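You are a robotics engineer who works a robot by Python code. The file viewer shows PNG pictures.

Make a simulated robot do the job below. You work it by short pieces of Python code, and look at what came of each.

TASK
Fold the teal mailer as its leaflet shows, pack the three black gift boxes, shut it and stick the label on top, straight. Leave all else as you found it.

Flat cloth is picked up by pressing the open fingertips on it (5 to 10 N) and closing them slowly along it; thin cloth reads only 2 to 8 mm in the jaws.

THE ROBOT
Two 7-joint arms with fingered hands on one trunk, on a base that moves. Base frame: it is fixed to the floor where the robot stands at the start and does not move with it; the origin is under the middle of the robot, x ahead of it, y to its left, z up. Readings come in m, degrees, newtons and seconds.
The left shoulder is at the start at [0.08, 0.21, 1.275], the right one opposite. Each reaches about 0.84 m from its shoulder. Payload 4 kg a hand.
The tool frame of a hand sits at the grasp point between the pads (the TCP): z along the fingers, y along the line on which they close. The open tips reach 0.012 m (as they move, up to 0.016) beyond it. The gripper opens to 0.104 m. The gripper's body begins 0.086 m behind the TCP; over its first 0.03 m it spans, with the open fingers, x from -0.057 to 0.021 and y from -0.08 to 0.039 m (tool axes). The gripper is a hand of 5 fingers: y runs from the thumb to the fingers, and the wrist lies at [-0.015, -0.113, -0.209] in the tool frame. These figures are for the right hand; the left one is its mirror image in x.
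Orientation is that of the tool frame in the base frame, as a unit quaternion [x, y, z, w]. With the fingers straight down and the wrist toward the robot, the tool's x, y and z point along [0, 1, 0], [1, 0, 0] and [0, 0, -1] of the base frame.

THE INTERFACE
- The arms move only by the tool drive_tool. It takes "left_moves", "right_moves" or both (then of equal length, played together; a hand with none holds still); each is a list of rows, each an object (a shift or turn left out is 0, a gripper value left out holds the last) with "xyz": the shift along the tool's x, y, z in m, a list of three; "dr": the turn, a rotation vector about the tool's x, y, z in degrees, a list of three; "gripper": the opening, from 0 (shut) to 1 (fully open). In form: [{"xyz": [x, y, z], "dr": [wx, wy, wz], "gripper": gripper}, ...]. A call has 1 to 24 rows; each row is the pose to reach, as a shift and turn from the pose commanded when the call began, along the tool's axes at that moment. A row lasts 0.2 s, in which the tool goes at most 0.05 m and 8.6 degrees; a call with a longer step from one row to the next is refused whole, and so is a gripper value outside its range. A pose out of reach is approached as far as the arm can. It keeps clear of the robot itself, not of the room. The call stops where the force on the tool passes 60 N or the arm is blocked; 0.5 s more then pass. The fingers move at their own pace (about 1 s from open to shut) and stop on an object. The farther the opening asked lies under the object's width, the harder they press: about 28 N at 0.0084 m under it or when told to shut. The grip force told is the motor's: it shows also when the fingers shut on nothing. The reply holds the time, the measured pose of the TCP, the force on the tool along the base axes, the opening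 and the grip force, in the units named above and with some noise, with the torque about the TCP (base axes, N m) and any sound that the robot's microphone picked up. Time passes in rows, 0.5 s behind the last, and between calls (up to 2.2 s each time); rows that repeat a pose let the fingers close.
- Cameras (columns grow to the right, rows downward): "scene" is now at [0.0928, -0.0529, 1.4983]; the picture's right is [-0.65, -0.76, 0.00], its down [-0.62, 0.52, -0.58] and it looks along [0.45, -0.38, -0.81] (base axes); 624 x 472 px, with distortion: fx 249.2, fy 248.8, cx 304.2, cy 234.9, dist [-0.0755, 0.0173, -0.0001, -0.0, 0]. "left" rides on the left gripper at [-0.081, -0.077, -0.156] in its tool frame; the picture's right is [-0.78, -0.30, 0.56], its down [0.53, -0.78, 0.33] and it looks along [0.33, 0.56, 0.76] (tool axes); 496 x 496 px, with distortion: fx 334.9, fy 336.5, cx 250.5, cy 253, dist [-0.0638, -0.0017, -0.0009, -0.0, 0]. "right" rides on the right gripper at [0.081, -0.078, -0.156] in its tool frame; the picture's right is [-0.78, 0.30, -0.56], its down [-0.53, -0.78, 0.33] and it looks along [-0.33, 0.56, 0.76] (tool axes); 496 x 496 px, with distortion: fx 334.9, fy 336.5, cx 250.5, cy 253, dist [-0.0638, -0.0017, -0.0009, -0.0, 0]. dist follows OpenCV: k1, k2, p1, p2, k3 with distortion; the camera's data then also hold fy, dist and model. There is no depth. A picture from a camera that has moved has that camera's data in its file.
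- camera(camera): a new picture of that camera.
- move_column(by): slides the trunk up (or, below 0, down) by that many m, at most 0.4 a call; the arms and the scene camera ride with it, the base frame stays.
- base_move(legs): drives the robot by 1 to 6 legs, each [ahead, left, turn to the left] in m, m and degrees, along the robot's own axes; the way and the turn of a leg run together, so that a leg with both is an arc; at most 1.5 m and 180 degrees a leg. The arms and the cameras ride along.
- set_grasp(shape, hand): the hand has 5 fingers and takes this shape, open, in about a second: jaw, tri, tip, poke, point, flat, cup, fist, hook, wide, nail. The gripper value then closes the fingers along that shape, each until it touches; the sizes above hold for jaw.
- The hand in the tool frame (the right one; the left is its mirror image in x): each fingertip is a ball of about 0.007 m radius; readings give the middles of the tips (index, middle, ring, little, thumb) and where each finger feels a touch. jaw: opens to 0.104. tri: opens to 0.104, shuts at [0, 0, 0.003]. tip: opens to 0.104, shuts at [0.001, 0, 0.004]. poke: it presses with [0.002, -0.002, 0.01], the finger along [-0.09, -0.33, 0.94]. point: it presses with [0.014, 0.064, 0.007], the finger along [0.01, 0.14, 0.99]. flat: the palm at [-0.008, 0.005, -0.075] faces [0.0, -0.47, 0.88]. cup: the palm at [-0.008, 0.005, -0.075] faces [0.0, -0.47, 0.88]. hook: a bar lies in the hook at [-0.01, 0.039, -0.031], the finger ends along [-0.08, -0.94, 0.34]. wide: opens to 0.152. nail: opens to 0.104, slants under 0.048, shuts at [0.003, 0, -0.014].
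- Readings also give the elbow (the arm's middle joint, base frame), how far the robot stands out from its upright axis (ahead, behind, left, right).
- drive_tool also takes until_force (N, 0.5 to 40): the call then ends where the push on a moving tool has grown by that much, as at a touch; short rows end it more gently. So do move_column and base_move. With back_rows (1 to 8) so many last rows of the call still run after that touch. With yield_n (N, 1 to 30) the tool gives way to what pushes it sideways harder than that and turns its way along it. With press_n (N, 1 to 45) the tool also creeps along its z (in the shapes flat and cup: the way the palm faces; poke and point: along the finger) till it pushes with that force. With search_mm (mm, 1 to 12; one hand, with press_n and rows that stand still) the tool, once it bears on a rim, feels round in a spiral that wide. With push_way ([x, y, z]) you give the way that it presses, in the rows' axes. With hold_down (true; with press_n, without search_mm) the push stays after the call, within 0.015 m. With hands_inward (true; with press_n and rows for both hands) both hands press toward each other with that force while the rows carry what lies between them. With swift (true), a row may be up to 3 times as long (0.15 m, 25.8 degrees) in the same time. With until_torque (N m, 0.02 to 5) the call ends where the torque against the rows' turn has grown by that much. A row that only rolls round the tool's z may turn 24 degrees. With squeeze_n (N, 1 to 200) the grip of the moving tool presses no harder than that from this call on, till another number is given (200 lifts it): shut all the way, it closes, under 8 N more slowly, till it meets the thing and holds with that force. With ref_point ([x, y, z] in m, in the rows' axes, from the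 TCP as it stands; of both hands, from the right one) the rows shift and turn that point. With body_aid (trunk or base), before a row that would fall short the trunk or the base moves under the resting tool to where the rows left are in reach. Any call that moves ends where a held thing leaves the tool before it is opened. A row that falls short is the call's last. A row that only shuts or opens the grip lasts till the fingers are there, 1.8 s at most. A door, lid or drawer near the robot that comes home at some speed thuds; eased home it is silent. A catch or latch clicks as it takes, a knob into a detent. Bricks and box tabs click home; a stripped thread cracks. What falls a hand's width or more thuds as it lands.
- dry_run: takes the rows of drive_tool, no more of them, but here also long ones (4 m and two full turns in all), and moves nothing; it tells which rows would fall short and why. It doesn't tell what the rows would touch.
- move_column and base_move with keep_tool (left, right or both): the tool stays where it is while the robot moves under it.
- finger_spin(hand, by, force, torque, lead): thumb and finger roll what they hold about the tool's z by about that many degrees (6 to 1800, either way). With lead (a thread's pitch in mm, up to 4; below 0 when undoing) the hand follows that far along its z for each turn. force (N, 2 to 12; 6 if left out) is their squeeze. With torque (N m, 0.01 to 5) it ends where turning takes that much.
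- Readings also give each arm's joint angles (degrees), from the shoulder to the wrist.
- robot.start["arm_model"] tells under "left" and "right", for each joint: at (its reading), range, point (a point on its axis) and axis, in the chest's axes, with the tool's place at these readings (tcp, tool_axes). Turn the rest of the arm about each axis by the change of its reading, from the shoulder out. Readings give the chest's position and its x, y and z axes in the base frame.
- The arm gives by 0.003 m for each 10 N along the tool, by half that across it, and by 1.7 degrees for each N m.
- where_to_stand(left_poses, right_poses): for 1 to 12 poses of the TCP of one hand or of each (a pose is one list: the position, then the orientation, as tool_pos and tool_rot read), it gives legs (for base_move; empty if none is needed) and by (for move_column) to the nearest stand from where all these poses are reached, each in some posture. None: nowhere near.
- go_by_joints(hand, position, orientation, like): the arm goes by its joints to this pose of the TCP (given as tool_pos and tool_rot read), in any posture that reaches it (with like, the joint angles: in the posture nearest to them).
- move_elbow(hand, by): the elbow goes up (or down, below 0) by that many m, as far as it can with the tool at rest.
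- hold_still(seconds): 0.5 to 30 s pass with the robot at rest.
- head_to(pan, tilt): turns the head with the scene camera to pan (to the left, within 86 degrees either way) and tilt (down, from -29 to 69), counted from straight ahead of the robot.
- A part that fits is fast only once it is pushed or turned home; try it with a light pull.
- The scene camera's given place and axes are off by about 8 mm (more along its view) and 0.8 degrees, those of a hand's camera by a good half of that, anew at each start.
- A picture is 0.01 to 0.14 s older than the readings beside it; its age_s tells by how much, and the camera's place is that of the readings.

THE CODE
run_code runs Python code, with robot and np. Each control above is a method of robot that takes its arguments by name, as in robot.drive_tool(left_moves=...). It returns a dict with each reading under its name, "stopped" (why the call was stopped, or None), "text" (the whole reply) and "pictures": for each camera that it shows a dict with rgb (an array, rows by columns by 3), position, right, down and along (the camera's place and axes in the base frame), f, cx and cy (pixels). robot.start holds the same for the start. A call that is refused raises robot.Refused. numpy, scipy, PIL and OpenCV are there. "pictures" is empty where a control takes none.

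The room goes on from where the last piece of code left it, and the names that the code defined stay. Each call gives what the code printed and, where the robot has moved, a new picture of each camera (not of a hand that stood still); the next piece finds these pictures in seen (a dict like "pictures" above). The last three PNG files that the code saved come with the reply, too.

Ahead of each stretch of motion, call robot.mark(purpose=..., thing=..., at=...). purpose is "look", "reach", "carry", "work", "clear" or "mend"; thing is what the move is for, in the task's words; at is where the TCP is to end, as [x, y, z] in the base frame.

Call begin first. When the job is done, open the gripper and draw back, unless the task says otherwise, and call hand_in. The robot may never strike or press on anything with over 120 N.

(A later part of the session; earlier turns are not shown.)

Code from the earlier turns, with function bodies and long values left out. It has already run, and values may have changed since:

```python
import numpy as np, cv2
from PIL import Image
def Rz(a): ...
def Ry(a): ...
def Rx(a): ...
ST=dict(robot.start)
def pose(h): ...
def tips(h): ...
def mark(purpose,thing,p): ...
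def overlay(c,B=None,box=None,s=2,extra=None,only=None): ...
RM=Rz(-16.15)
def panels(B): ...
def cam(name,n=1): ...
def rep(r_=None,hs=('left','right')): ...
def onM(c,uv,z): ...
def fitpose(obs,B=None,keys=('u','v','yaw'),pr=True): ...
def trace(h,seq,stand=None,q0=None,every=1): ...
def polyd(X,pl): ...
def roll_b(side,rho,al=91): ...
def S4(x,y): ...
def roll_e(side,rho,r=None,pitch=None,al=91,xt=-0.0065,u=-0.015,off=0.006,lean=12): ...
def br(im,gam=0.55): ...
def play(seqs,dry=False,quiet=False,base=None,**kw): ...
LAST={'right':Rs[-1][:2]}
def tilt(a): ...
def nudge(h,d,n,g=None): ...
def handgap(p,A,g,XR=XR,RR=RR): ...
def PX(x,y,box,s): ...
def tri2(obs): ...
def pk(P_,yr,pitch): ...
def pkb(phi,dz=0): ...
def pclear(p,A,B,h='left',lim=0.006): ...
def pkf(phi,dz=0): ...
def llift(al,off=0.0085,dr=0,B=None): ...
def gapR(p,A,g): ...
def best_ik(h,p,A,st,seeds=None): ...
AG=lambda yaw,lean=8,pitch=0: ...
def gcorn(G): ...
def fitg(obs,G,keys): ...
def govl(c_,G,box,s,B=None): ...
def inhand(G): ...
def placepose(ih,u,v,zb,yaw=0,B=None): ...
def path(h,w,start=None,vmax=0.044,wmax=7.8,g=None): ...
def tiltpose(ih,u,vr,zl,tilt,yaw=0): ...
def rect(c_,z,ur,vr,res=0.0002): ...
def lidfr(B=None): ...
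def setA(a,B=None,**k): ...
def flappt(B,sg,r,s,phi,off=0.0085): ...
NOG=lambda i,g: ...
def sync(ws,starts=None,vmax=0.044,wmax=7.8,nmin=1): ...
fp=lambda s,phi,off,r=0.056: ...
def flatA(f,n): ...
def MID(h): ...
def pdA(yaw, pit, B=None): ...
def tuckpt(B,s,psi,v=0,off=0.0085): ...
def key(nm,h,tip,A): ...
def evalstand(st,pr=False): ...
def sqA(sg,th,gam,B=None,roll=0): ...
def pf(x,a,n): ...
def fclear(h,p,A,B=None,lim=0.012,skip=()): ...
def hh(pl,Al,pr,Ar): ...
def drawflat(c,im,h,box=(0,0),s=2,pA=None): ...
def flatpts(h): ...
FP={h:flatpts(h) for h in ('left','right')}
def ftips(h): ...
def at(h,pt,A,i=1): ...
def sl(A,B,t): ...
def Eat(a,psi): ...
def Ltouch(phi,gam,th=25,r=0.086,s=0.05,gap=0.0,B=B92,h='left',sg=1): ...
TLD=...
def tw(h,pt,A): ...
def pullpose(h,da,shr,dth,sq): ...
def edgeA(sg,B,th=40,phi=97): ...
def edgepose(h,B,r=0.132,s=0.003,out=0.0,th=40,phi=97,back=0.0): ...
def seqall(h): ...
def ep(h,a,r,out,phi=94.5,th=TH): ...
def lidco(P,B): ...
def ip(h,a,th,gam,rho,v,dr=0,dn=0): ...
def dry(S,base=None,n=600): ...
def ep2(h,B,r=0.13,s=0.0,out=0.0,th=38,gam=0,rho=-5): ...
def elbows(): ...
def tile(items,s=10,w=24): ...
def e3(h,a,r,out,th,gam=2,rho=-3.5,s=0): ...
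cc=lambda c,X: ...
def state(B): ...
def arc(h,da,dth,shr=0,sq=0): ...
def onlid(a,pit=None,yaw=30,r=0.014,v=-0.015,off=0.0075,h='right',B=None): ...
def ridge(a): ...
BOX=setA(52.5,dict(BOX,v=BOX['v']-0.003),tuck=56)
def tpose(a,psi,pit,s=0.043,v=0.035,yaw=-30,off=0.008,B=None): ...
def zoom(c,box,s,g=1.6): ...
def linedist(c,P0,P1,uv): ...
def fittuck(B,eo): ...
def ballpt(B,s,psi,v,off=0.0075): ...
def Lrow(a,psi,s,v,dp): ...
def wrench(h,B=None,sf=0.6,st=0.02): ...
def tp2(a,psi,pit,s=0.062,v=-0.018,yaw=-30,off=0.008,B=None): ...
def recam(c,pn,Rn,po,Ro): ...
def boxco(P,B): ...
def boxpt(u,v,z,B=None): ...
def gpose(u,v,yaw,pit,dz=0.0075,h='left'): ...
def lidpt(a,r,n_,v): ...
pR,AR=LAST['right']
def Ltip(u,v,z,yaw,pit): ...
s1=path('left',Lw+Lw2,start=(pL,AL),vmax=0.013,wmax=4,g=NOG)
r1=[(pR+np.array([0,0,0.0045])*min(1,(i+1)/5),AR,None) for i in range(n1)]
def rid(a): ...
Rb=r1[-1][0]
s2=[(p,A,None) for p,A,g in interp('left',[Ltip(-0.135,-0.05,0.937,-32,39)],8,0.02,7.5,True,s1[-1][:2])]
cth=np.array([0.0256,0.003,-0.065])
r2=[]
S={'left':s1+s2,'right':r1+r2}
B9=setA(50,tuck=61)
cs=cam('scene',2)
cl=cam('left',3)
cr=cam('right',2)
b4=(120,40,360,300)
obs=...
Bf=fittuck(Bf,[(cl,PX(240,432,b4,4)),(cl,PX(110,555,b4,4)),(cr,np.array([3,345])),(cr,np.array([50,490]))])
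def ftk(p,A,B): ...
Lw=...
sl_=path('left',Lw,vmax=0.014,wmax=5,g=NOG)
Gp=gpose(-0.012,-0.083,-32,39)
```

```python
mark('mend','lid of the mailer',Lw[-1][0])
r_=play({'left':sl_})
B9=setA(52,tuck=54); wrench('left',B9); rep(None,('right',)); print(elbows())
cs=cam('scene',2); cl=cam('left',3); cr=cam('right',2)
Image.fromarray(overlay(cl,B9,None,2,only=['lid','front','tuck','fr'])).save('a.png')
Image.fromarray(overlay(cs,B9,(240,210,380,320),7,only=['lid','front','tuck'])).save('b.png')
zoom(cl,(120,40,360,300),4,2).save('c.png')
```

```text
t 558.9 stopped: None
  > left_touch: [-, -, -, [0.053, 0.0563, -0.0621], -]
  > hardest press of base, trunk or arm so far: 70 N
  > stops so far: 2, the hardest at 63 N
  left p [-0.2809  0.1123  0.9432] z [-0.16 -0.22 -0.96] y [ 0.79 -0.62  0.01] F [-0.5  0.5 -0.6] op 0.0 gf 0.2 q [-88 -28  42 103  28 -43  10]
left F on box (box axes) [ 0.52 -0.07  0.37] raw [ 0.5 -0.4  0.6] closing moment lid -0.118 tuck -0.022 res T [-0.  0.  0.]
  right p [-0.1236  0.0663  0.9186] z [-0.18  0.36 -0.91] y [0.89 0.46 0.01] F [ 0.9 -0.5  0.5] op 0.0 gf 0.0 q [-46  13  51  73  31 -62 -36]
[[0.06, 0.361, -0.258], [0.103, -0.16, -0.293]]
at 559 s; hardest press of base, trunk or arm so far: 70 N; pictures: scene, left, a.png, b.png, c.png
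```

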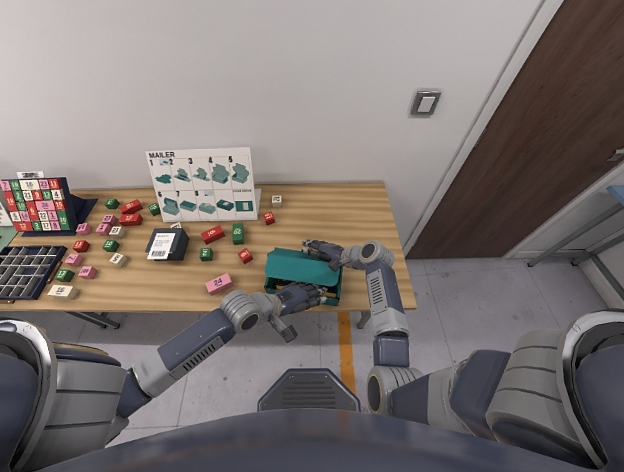

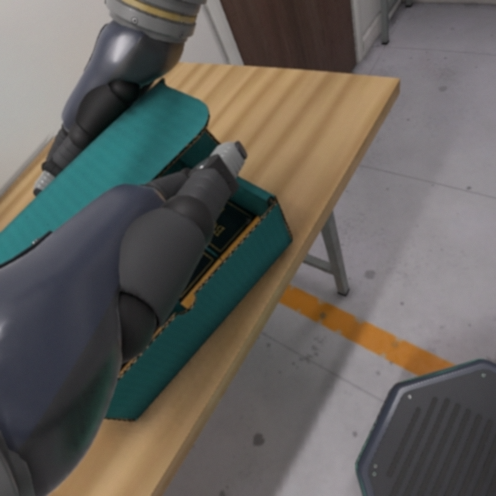

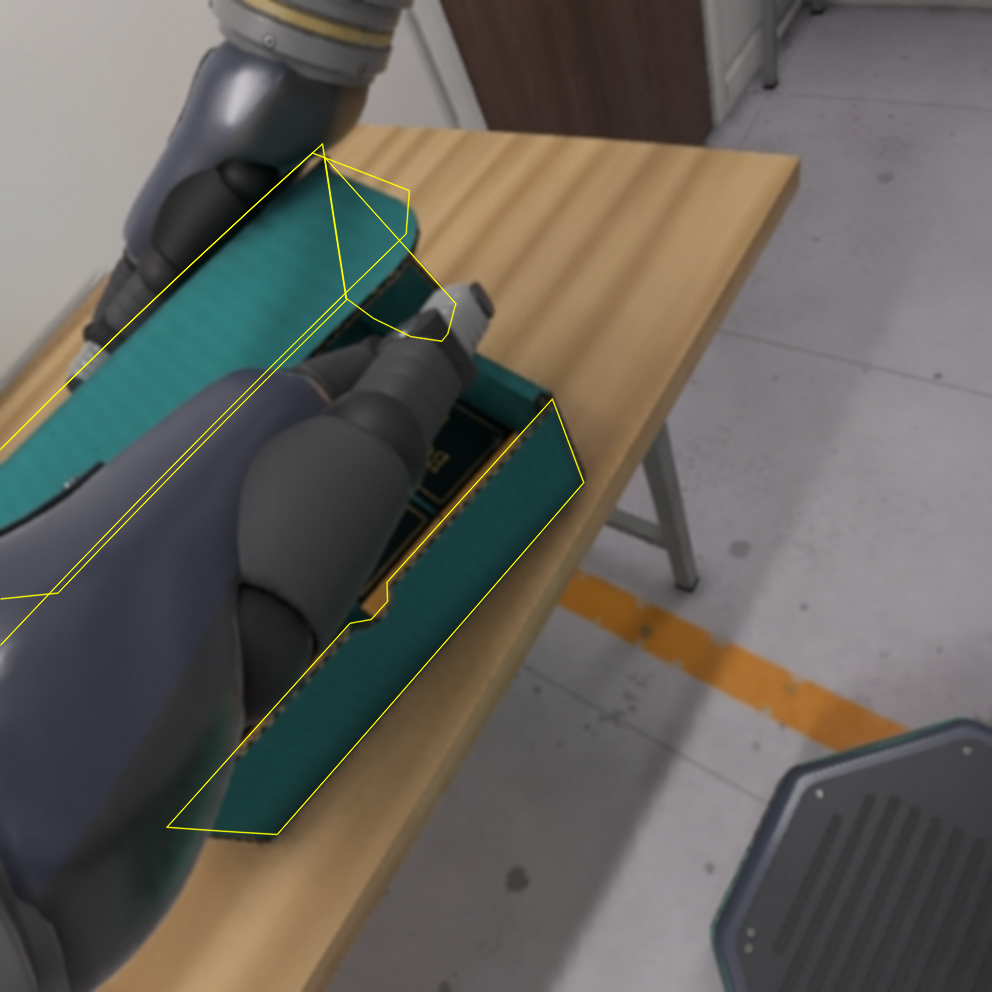

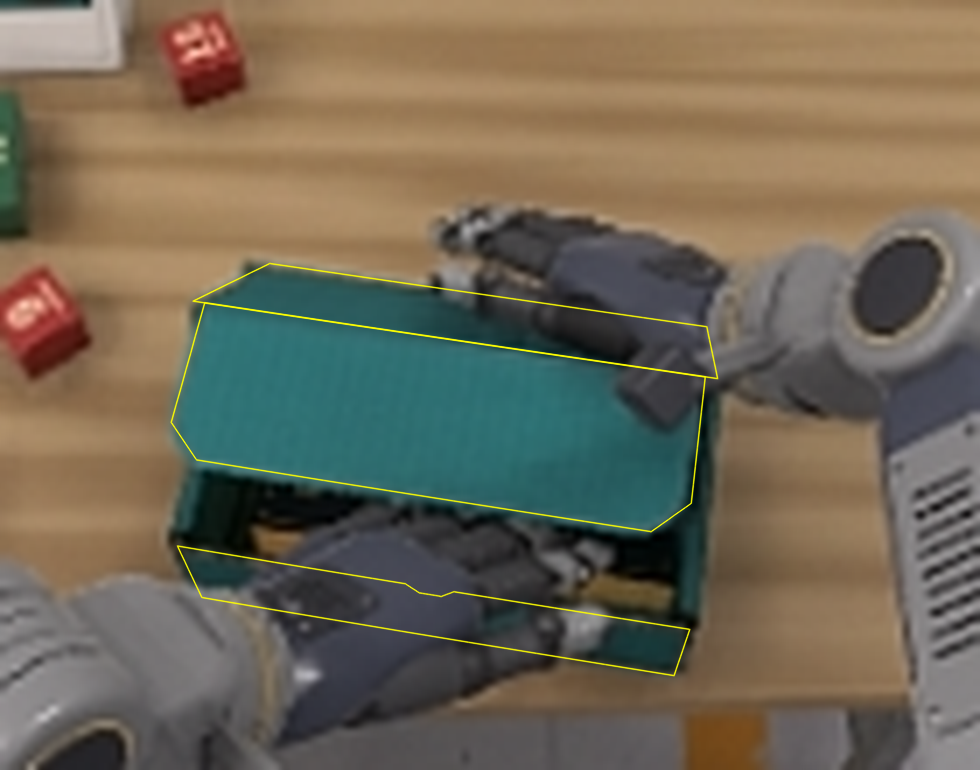

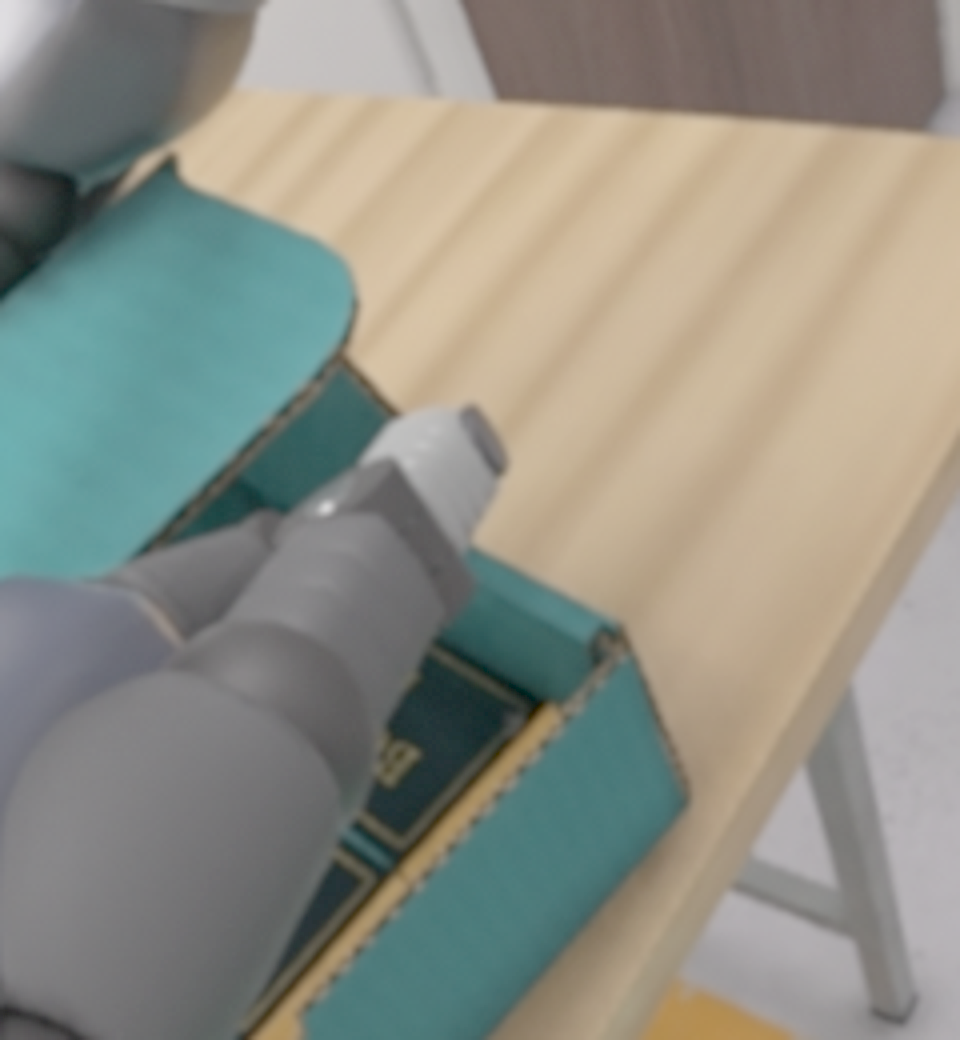

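```python
obs=[(cl,PX(174,153,b4,4),'lid',3),(cl,PX(626,640,b4,4),'front',7),(cl,PX(690,800,b4,4),'front',0),(cl,np.array([135.5,420.]),'front',1),
     (cs,PX(247,261,(240,210),7),'ol',2),(cs,PX(190,305,(240,210),7),'lid',2),(cs,PX(168,538,(240,210),7),'front',2),(cs,PX(678,674,(240,210),7),'front',0)]
Bf=fitpose(obs,B9,('u','v','yaw','lid')); print('a',180-Bf['back']-Bf['lid'])
for nm,pts in dict(G1=[(548,703),(398,862),(440,642)],G1gold=[(530,708),(398,850),(432,650)],G2=[(388,876),(342,843)],G2gold=[(374,880),(335,852)]).items():
    print(nm,[boxco(onM(cl,PX(x,y,b4,4),0.838),Bf)[0].tolist() for x,y in pts])
print('wall',[boxco(onM(cl,PX(x,y,b4,4),0.882),Bf)[0].tolist() for x,y in ((478,580),(585,645))])
print('scene',[boxco(onM(cs,PX(x,y,(240,210),7),0.838),Bf)[0].tolist() for x,y in ((252,528),(674,586))])
zoom(cs,(255,268,350,310),11,2).save('a.png')
zoom(cl,(170,160,300,310),7,2.2).save('b.png')
```

```text
{'u': np.float64(-0.1104), 'v': np.float64(0.108), 'yaw': np.float64(-10.242), 'lid': np.float64(40.2964)} res [ 0.5 -1.  -1.2  0.9 -1.3  2.5  1.9 -1.4 -0.1 -0.  -0.4  0.8  0.7  1.2
 -1.1  0.2]
a 50.457138949176986
G1 [[-0.0441, -0.1133, 0.838], [-0.0426, -0.0558, 0.838], [-0.0015, -0.112, 0.838]]
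G1gold [[-0.0408, -0.1095, 0.838], [-0.04, -0.0582, 0.838], [-0.0014, -0.1088, 0.838]]
G2 [[-0.0433, -0.0513, 0.838], [-0.0247, -0.0506, 0.838]]
G2gold [[-0.0408, -0.0483, 0.838], [-0.025, -0.0476, 0.838]]
wall [[-0.0371, -0.1156, 0.882], [-0.0743, -0.1145, 0.882]]
scene [[-0.0485, 0.0941, 0.838], [-0.0438, -0.1147, 0.838]]
at 559 s; hardest press of base, trunk or arm so far: 70 N; pictures: a.png, b.png
```

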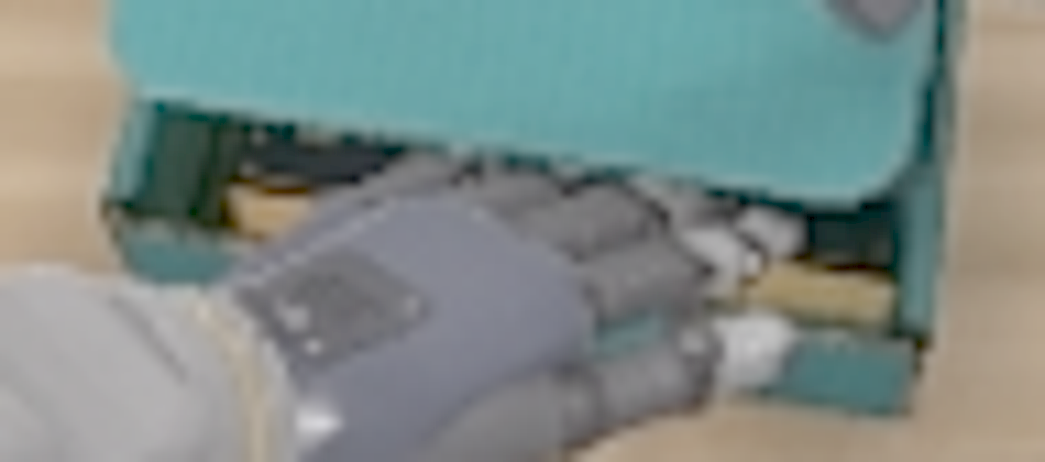

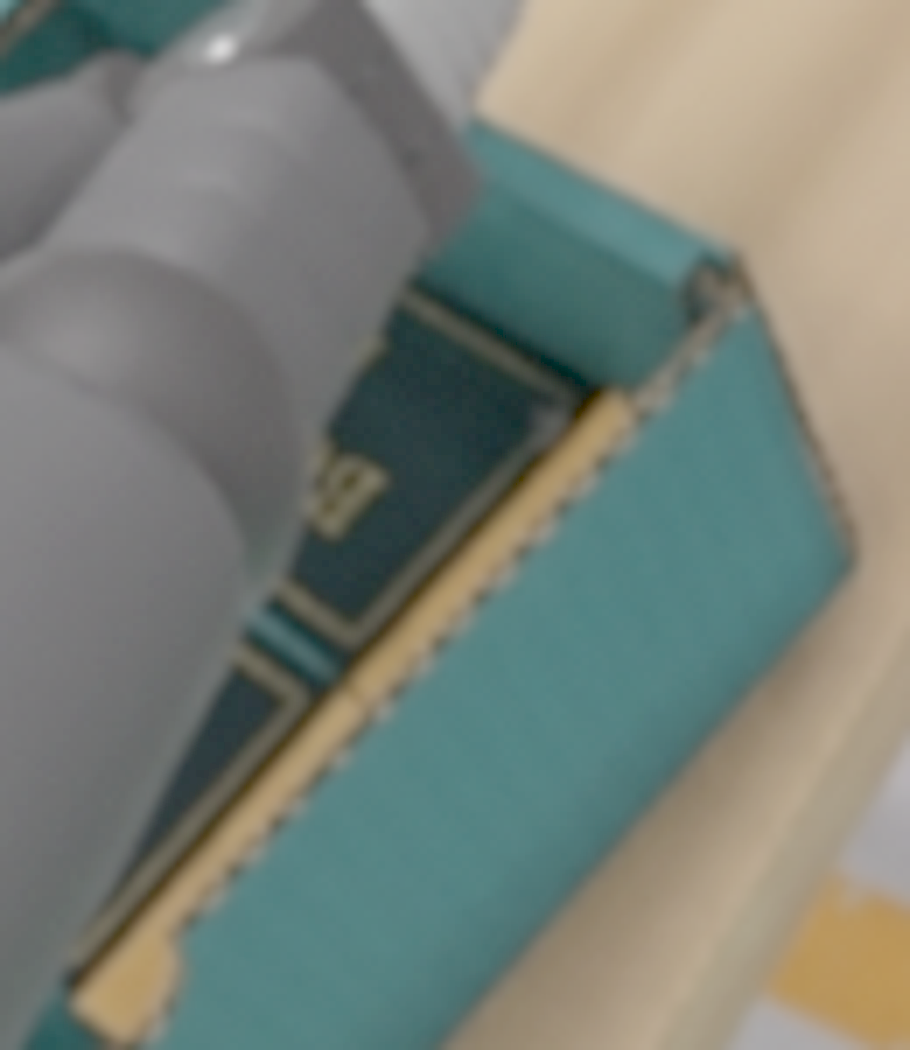

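```python
BOX.update(u=-0.1102,v=0.107,yaw=-10.25); BOX.update(setA(50.5,tuck=55))
Lw=[Ltip(-0.04,-0.07,0.91,-32,34),Ltip(-0.012,-0.081,0.874,-32,35),Ltip(0.0,-0.085,0.857,-32,35.5)]
sl_=path('left',Lw,vmax=0.018,wmax=5,g=NOG); print(len(sl_))
ok=True
for p,A,g in sl_+[Ltip(0.0,-0.085,0.846,-32,35.5)+(None,)]:
    fc=fclear('left',p,A,BOX,0.012); fc.pop('table',None); print(boxco(p+A@TLD['left'][1],BOX)[0],fc)
    ok&=all(v[1]>2 for k,v in fc.items() if k!='tuck')
trace('left',sl_,every=4)
d_=play({'left':sl_},dry=True)
if ok and 'every row' in d_['text']:
    mark('mend','right gift box',Lw[-1][0]-[0,0,0.01])
    r_=play({'left':sl_},base=dict(LAST),quiet=True); rep(r_,('left',))
    if not r_['stopped'] and np.linalg.norm(ST['left_force'])<3:
        pL,AL=LAST['left']
        r_=play({'left':[(pL+[0,0,-0.002*(i+1)],AL,None) for i in range(9)]},base=dict(LAST),until_force=3)
    wrench('left'); print(boxco(tips('left'),BOX),elbows())
    cs=cam('scene',2); cl=cam('left',3)
    Image.fromarray(overlay(cl,BOX,None,2,only=['lid','front','tuck','fr'])).save('a.png')
    Image.fromarray(overlay(cs,BOX,(240,210,380,320),7,only=['lid','front','tuck'])).save('b.png')
```

```text
9
[-0.0636 -0.0616  0.9523] {'tuck': ('ring', -1)}
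[-0.0564 -0.0641  0.938 ] {'tuck': ('ring', 3)}
[-0.0486 -0.0668  0.9242] {'tuck': ('palm', 1)}
[-0.0405 -0.0698  0.9108] {'tuck': ('palm', 3)}
[-0.0316 -0.0733  0.8986] {'tuck': ('palm', 3)}
[-0.0222 -0.0771  0.8869] {'tuck': ('palm', 5)}
[-0.0128 -0.0807  0.8751] {'tuck': ('palm', 5)}
[-0.0039 -0.0838  0.8627] {'tuck': ('wrist', 5)}
[ 0.    -0.085  0.857] {'tuck': ('wrist', 1), 'ir': ('idx_t', 11)}
[ 0.    -0.085  0.846] {'front': ('th', 9), 'tuck': ('wrist', 4), 'ir': ('th', 9)}
0 [-89 -26  42 101  29 -42   9] 0.0 0.0 elb [-0.52  0.46  1.16] wr [-0.32  0.24  1.13]
4 [-97 -16  55  85  34 -41  -4] 0.0 0.0 elb [-0.51  0.41  1.14] wr [-0.29  0.22  1.09]
8 [-91   4  72  70  30 -47 -30] 0.0 0.0 elb [-0.53  0.3   1.12] wr [-0.25  0.2   1.05]
DRY 9 every row is in reach
t 561.4 stopped: None
  > hardest press of base, trunk or arm so far: 70 N
  > stops so far: 2, the hardest at 63 N
  left p [-0.2198  0.077   0.8471] z [-0.22 -0.21 -0.95] y [ 0.79 -0.62 -0.05] F [-0.2 -0.1  0.3] op 0.0 gf 0.0 q [-85   2  63  71  31 -46 -28]
t 563.5 stopped: stopped in row 8 (left hand): the force on the tool changed by as much as was asked; the commanded pose now lies on the row's line, as far along as the tool got
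  > left_touch: [-, [0.0119, 0.1021, -0.0092], [0.0349, 0.0975, -0.0157], -, -]
  > hardest press of base, trunk or arm so far: 70 N
  > stops so far: 2, the hardest at 63 N
  > stopped in row 8 (left hand): the force on the tool changed by as much as was asked; the commanded pose now lies on the row's line, as far along as the tool got
  left p [-0.22    0.076   0.8366] z [-0.21 -0.22 -0.95] y [ 0.79 -0.62 -0.04] F [ 0.3 -1.   0.5] op 0.0 gf 0.0 q [-84   2  63  68  32 -44 -30]
left F on box (box axes) [-0.56  0.39 -0.87] raw [-0.4  0.9 -0.5] closing moment lid 0.045 tuck -0.103 res T [-0.01  0.01 -0.01]
[[-0.0214 -0.0969  0.8566]
 [-0.0039 -0.0852  0.8448]
 [ 0.0001 -0.0613  0.845 ]
 [-0.0053 -0.0291  0.8521]
 [-0.0619 -0.0993  0.8917]] [[0.057, 0.204, -0.299], [0.103, -0.159, -0.294]]
at 563 s; hardest press of base, trunk or arm so far: 70 N; pictures: scene, left, a.png, b.png
```

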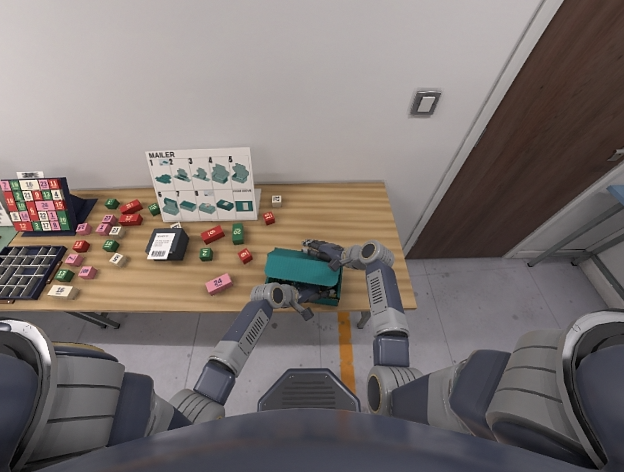

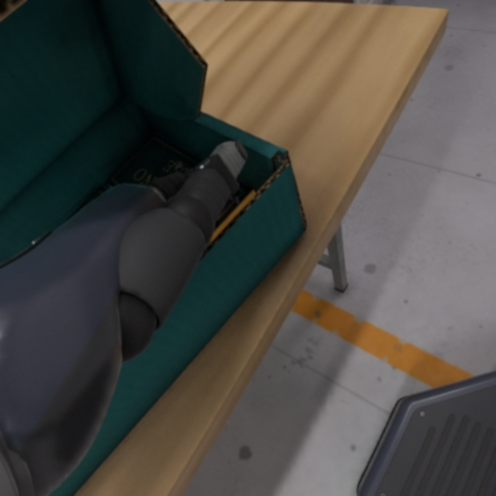

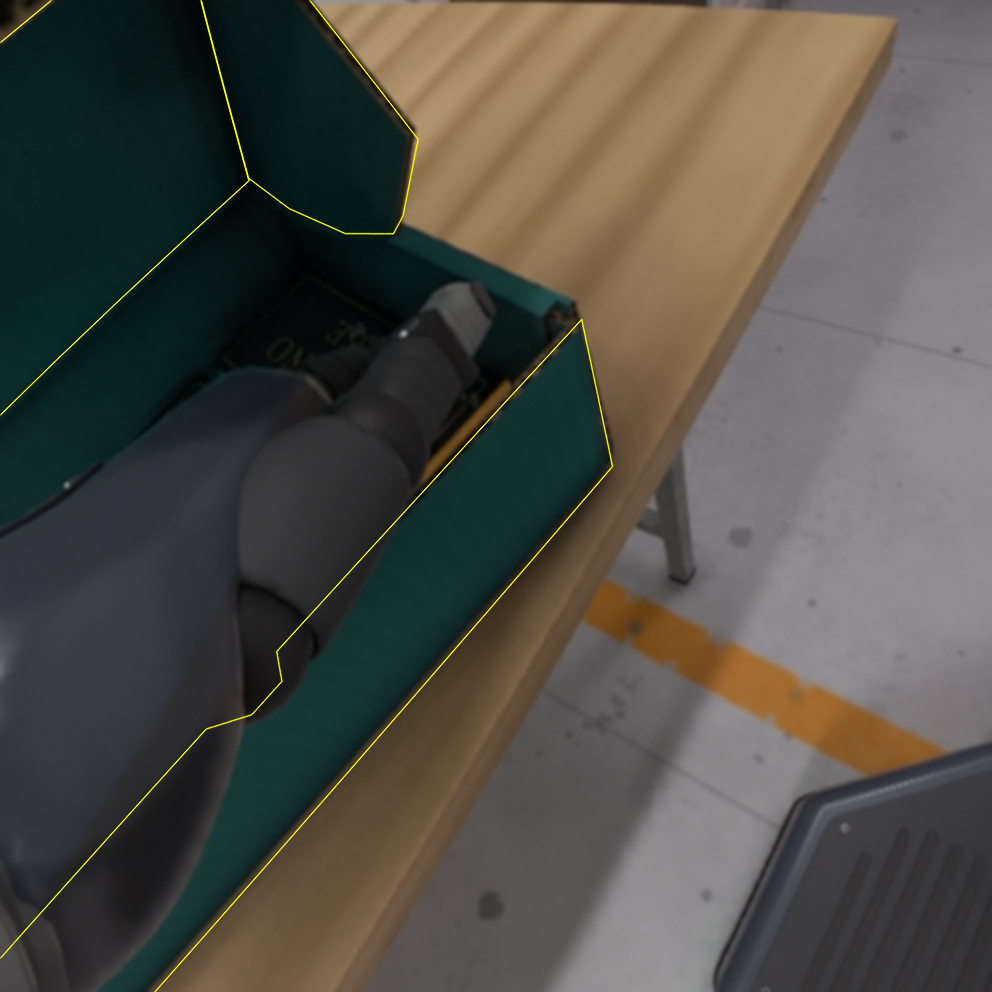

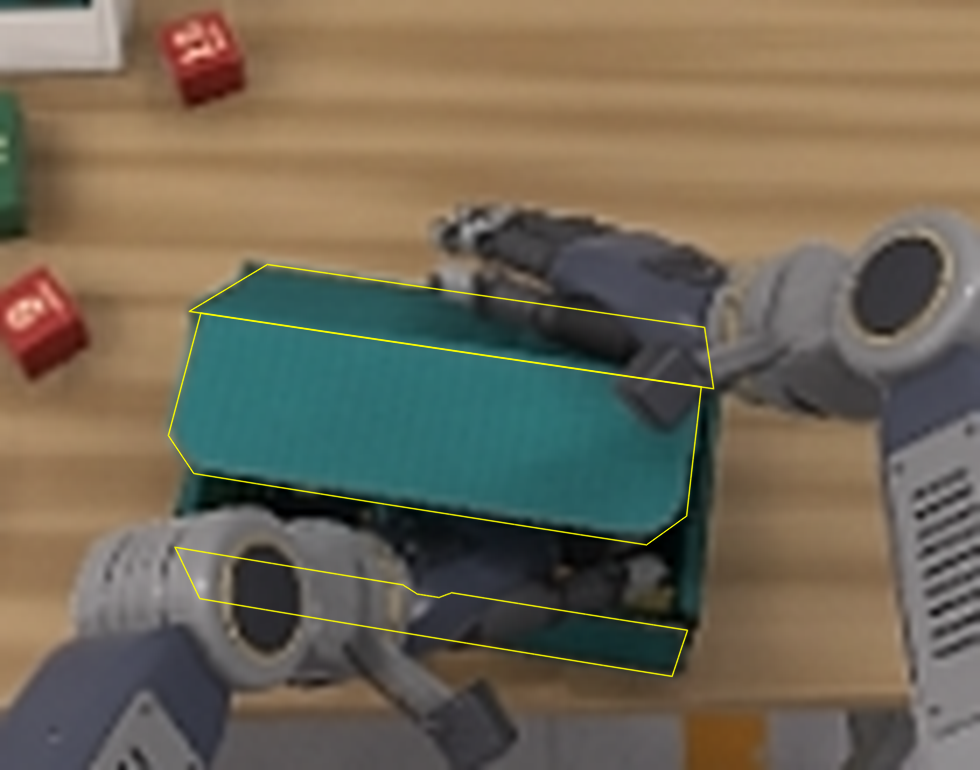

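```python
c_before=cl
ub=Rz(BOX['yaw'])@[1,0,0]; vb=Rz(BOX['yaw'])@[0,1,0]
pL,AL=pose('left'); dn=np.array([0,0,-0.0055])-0.002*ub
sl_=[(pL+dn*t,AL,None) for t in (0.5,1)]+[(pL+dn+vb*0.013*t,AL,None) for t in (0.15,0.4,0.65,0.87,1)]
mark('mend','right gift box',sl_[-1][0])
r_=play({'left':sl_}); wrench('left'); print(boxco(tips('left'),BOX))
cs=cam('scene',2); cl=cam('left',4)
zoom(c_before,(100,90,310,260),4.5,2.4).save('a.png')
zoom(cl,(100,90,310,260),4.5,2.4).save('b.png')
Image.fromarray(overlay(cs,BOX,(240,210,380,320),7,only=['lid','front','tuck'])).save('c.png')
```

```text
t 565.4 stopped: None
  > left_touch: [-, -, [0.0333, 0.0995, -0.0206], -, -]
  > hardest press of base, trunk or arm so far: 70 N
  > stops so far: 2, the hardest at 63 N
  left p [-0.2187  0.0906  0.8324] z [-0.22 -0.21 -0.95] y [ 0.79 -0.62 -0.04] F [-0.8 -0.6  3.3] op 0.0 gf 0.1 q [-82   1  63  68  34 -44 -33]
left F on box (box axes) [ 0.59  0.52 -3.13] raw [ 0.6  0.8 -3.3] closing moment lid 0.261 tuck 0.03 res T [-0.02  0.   -0.  ]
[[-0.0229 -0.0833  0.8496]
 [ 0.0005 -0.0712  0.8451]
 [ 0.0019 -0.0481  0.8435]
 [-0.0065 -0.0148  0.8475]
 [-0.063  -0.0853  0.8869]]
at 565 s; hardest press of base, trunk or arm so far: 70 N; pictures: scene, left, a.png, b.png, c.png
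```

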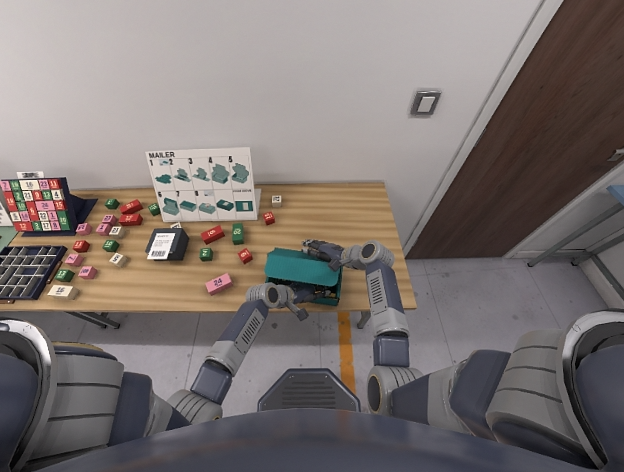

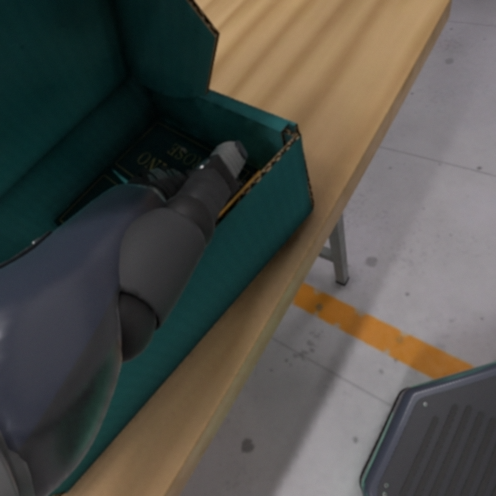

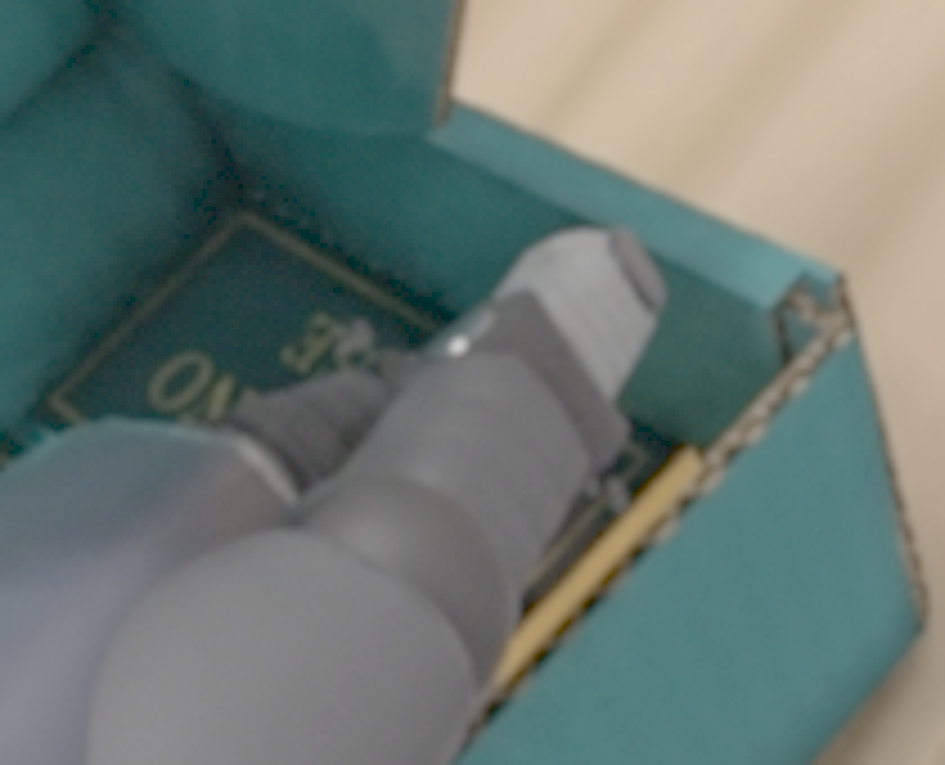

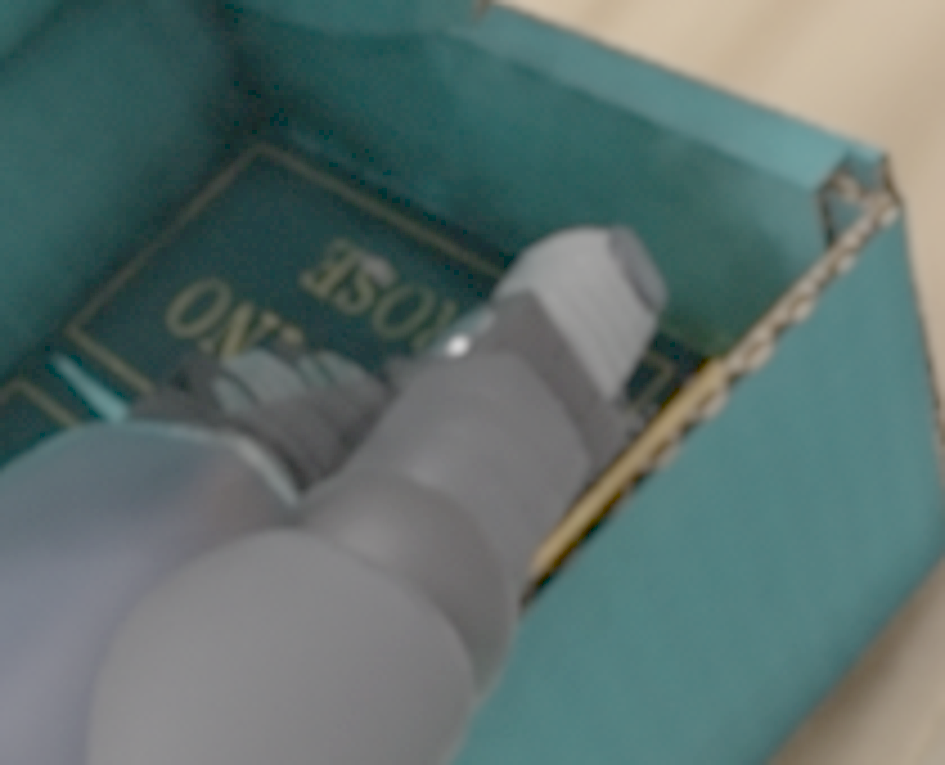

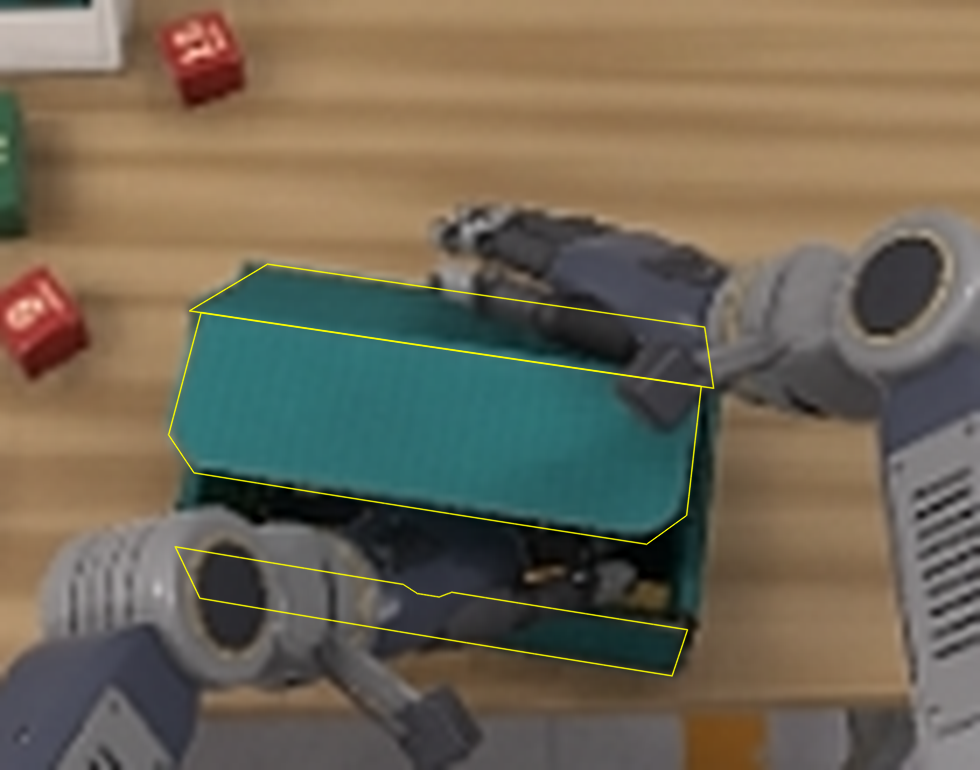

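```python
b6=(100,90,310,260)
for nm,c,pts,wl in (('before',c_before,dict(BRgold=(247,213),BLgold=(50,400),FR=(693,447),FRgold=(643,455)),[(432,140),(768,308)]),('after',cl,dict(BRgold=(260,148),BLgold=(70,331),FR=(714,360),FRgold=(671,369),G2BRgold=(20,382)),[(478,28),(812,192)])):
    print(nm,{k:boxco(onM(c,PX(*q,b6,4.5),0.838),BOX)[0][:2].tolist() for k,q in pts.items()},'wall',[boxco(onM(c,PX(*q,b6,4.5),0.882),BOX)[0][:2].tolist() for q in wl])
print(ST['left_fingertips'])
```

```text
before {'BRgold': [0.0709, -0.109], 'BLgold': [0.0718, -0.0587], 'FR': [-0.0434, -0.1134], 'FRgold': [-0.0376, -0.1083]} wall [[-0.0093, -0.1146], [-0.0718, -0.1144]]
after {'BRgold': [0.0716, -0.1058], 'BLgold': [0.0718, -0.0567], 'FR': [-0.0424, -0.1113], 'FRgold': [-0.0376, -0.1067], 'G2BRgold': [0.0714, -0.0438]} wall [[-0.0089, -0.1167], [-0.072, -0.1139]]
[[-0.0105, 0.0931, -0.0191], [0.0113, 0.1083, -0.0219], [0.032, 0.0988, -0.0263], [0.0555, 0.0756, -0.0367], [-0.0407, 0.057, -0.0471]]
at 565 s; hardest press of base, trunk or arm so far: 70 N; pictures: none, as the robot has not moved
```

```python
TL=np.array(ST['left_fingertips']); 
def gp2(u,v,z,yaw,pit,rol):
    A=Rz(BOX['yaw'])@Rx(rol)@Rz(-BOX['yaw'])@pdA(yaw,pit); return boxpt(u,v,z)-A@TL[1],A
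Bx=setA(52,tuck=52)
for yaw in (-28,-32,-37):
  for pit in (36,40,44):
    for rol in (4,8,12):
        p,A=gp2(0.0,-0.088,0.8435,yaw,pit,rol); T=boxco(p+TL@A.T,BOX)
        if -0.0005<T[2,2]-T[1,2]<0.004:
            fc=fclear('left',p,A,Bx,0.02); fc.pop('table',None)
            print(yaw,pit,rol,'dz ring',round(T[2,2]-T[1,2],4),'idx',round(T[0,2]-T[1,2],4),fc)
```

```text
-28 36 4 dz ring 0.0009 idx 0.0035 {'front': ('th', 5), 'tuck': ('wrist', 13), 'orr': ('th', 2), 'ir': ('th', -3)}
-28 36 8 dz ring 0.0025 idx 0.0026 {'front': ('th', 4), 'tuck': ('wrist', 11), 'orr': ('th', -1), 'ir': ('th', -6)}
-28 40 4 dz ring 0.0009 idx 0.0051 {'front': ('th', 10), 'tuck': ('wrist', 1), 'orr': ('th', 4), 'ir': ('th', 0)}
-28 40 8 dz ring 0.0025 idx 0.0041 {'front': ('th', 9), 'tuck': ('wrist', 1), 'orr': ('th', 1), 'ir': ('th', -3)}
-28 44 4 dz ring 0.0009 idx 0.0066 {'front': ('th', 16), 'tuck': ('wrist', -10), 'orr': ('th', 7), 'ir': ('th', 4)}
-28 44 8 dz ring 0.0025 idx 0.0056 {'front': ('th', 15), 'tuck': ('wrist', -9), 'orr': ('th', 3), 'ir': ('th', 1)}
-32 36 4 dz ring -0.0001 idx 0.0042 {'front': ('th', 5), 'tuck': ('wrist', 9), 'orr': ('th', 8), 'ir': ('th', 2)}
-32 36 8 dz ring 0.0015 idx 0.0033 {'front': ('th', 4), 'tuck': ('wrist', 6), 'orr': ('th', 5), 'ir': ('th', -1)}
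-32 36 12 dz ring 0.0031 idx 0.0024 {'front': ('th', 3), 'tuck': ('wrist', 4), 'orr': ('th', 2), 'ir': ('th', -4)}
-32 40 4 dz ring -0.0002 idx 0.0058 {'front': ('th', 11), 'tuck': ('wrist', -3), 'orr': ('th', 9), 'ir': ('th', 4)}
-32 40 8 dz ring 0.0014 idx 0.0049 {'front': ('th', 10), 'tuck': ('wrist', -5), 'orr': ('th', 6), 'ir': ('th', 1)}
-32 40 12 dz ring 0.003 idx 0.004 {'front': ('th', 9), 'tuck': ('wrist', -5), 'orr': ('th', 2), 'ir': ('th', -2)}
-32 44 4 dz ring -0.0003 idx 0.0074 {'front': ('th', 16), 'tuck': ('wrist', -15), 'orr': ('th', 12), 'ir': ('th', 7)}
-32 44 8 dz ring 0.0013 idx 0.0065 {'front': ('th', 16), 'tuck': ('wrist', -15), 'orr': ('th', 8), 'ir': ('th', 4)}
-32 44 12 dz ring 0.003 idx 0.0055 {'front': ('th', 15), 'tuck': ('wrist', -13), 'orr': ('th', 4), 'ir': ('th', 1)}
-37 36 8 dz ring 0.0003 idx 0.0041 {'front': ('th', 5), 'tuck': ('wrist', 0), 'orr': ('th', 12), 'ir': ('th', 6)}
-37 36 12 dz ring 0.0019 idx 0.0034 {'front': ('th', 4), 'tuck': ('wrist', -3), 'orr': ('th', 9), 'ir': ('th', 3)}
-37 40 8 dz ring 0.0001 idx 0.0058 {'front': ('th', 11), 'tuck': ('wrist', -12), 'orr': ('th', 13), 'ir': ('th', 7)}
-37 40 12 dz ring 0.0017 idx 0.005 {'front': ('th', 10), 'tuck': ('wrist', -13), 'orr': ('th', 9), 'ir': ('th', 4)}
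-37 44 8 dz ring -0.0001 idx 0.0074 {'front': ('th', 16), 'tuck': ('wrist', -23), 'orr': ('th', 14), 'ir': ('idx_t', 9)}
-37 44 12 dz ring 0.0015 idx 0.0066 {'front': ('th', 15), 'tuck': ('wrist', -21), 'orr': ('th', 11), 'ir': ('th', 6)}
at 565 s; hardest press of base, trunk or arm so far: 70 N; pictures: none, as the robot has not moved
```

```python
pL,AL=LAST['left']
Q=lambda v,z:gp2(0.002,v,z,-33,38.5,6.5)+(None,)
mid=gp2(0.0,-0.074,0.852,-32.5,37,3)
sl_=[(pL+[0,0,0.007],AL,None),mid+(None,),Q(-0.083,0.8515),Q(-0.085,0.848),Q(-0.085,0.844),Q(-0.085,0.8405),Q(-0.085,0.8405)]
print([ {k:v for k,v in fclear('left',p,A,Bx,0.006).items()} for p,A,g in sl_])
mark('mend','right gift box',sl_[-1][0])
r_=play({'left':sl_},base=dict(LAST)); wrench('left'); print(boxco(tips('left'),BOX))
F=RM.T@np.array(ST['left_force'])
if not r_['stopped'] and 3<F[2]<12:
    c_before=cam('left',3)
    sl_=[Q(-0.085+0.011*t,0.8405) for t in (0.15,0.4,0.65,0.87,1)]
    mark('mend','right gift box',sl_[-1][0])
    r_=play({'left':sl_},base=dict(LAST)); wrench('left'); print(boxco(tips('left'),BOX))
    cs=cam('scene',2); cl=cam('left',4)
    zoom(c_before,(100,70,310,240),4.5,2.4).save('a.png')
    zoom(cl,(100,70,310,240),4.5,2.4).save('b.png')
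    Image.fromarray(overlay(cs,BOX,(240,210,380,320),7,only=['lid','front','tuck'])).save('c.png')
```

```text
[{}, {'tuck': ('wrist', 3)}, {'tuck': ('wrist', -5)}, {'tuck': ('wrist', -5), 'table': ('mid_t', 36)}, {'tuck': ('wrist', -4), 'ir': ('th', 5), 'table': ('mid_t', 32)}, {'tuck': ('wrist', -2), 'ir': ('th', 4), 'table': ('mid_t', 28)}, {'tuck': ('wrist', -2), 'ir': ('th', 4), 'table': ('mid_t', 28)}]
t 567.3 stopped: None
  > left_touch: [-, [0.0111, 0.1077, -0.0163], [0.0326, 0.0986, -0.0201], -, -]
  > hardest press of base, trunk or arm so far: 70 N
  > stops so far: 2, the hardest at 63 N
  left p [-0.2184  0.0792  0.8408] z [-0.25 -0.11 -0.96] y [ 0.78 -0.61 -0.14] F [-2.9  2.2  6.5] op 0.0 gf 0.2 q [-80   7  62  69  19 -50 -25]
left F on box (box axes) [ 3.18 -1.9  -7.08] raw [ 3.3 -1.6 -6.5] closing moment lid 0.664 tuck 0.356 res T [ 0.04 -0.01 -0.  ]
[[-0.0204 -0.0974  0.8512]
 [ 0.0007 -0.0836  0.8433]
 [ 0.0035 -0.0598  0.8437]
 [-0.0034 -0.0271  0.8523]
 [-0.0577 -0.1012  0.8879]]
t 568.8 stopped: None
  > left_touch: [-, [0.011, 0.1066, -0.0144], [0.0327, 0.0978, -0.0185], -, -]
  > hardest press of base, trunk or arm so far: 70 N
  > stops so far: 2, the hardest at 63 N
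  left p [-0.2167  0.0856  0.8433] z [-0.26 -0.11 -0.96] y [ 0.77 -0.62 -0.14] F [-1.7 -3.5  6.3] op 0.0 gf 0.2 q [-79   7  63  70  20 -52 -28]
left F on box (box axes) [ 0.94  3.42 -6.63] raw [ 1.   3.8 -6.3] closing moment lid 0.544 tuck 0.018 res T [ 0.04 -0.02 -0.01]
[[-0.0197 -0.0917  0.853 ]
 [ 0.0001 -0.0784  0.8434]
 [ 0.0029 -0.0552  0.8431]
 [-0.0025 -0.0221  0.8544]
 [-0.0579 -0.0951  0.8905]]
at 569 s; hardest press of base, trunk or arm so far: 70 N; pictures: scene, left, a.png, b.png, c.png
```

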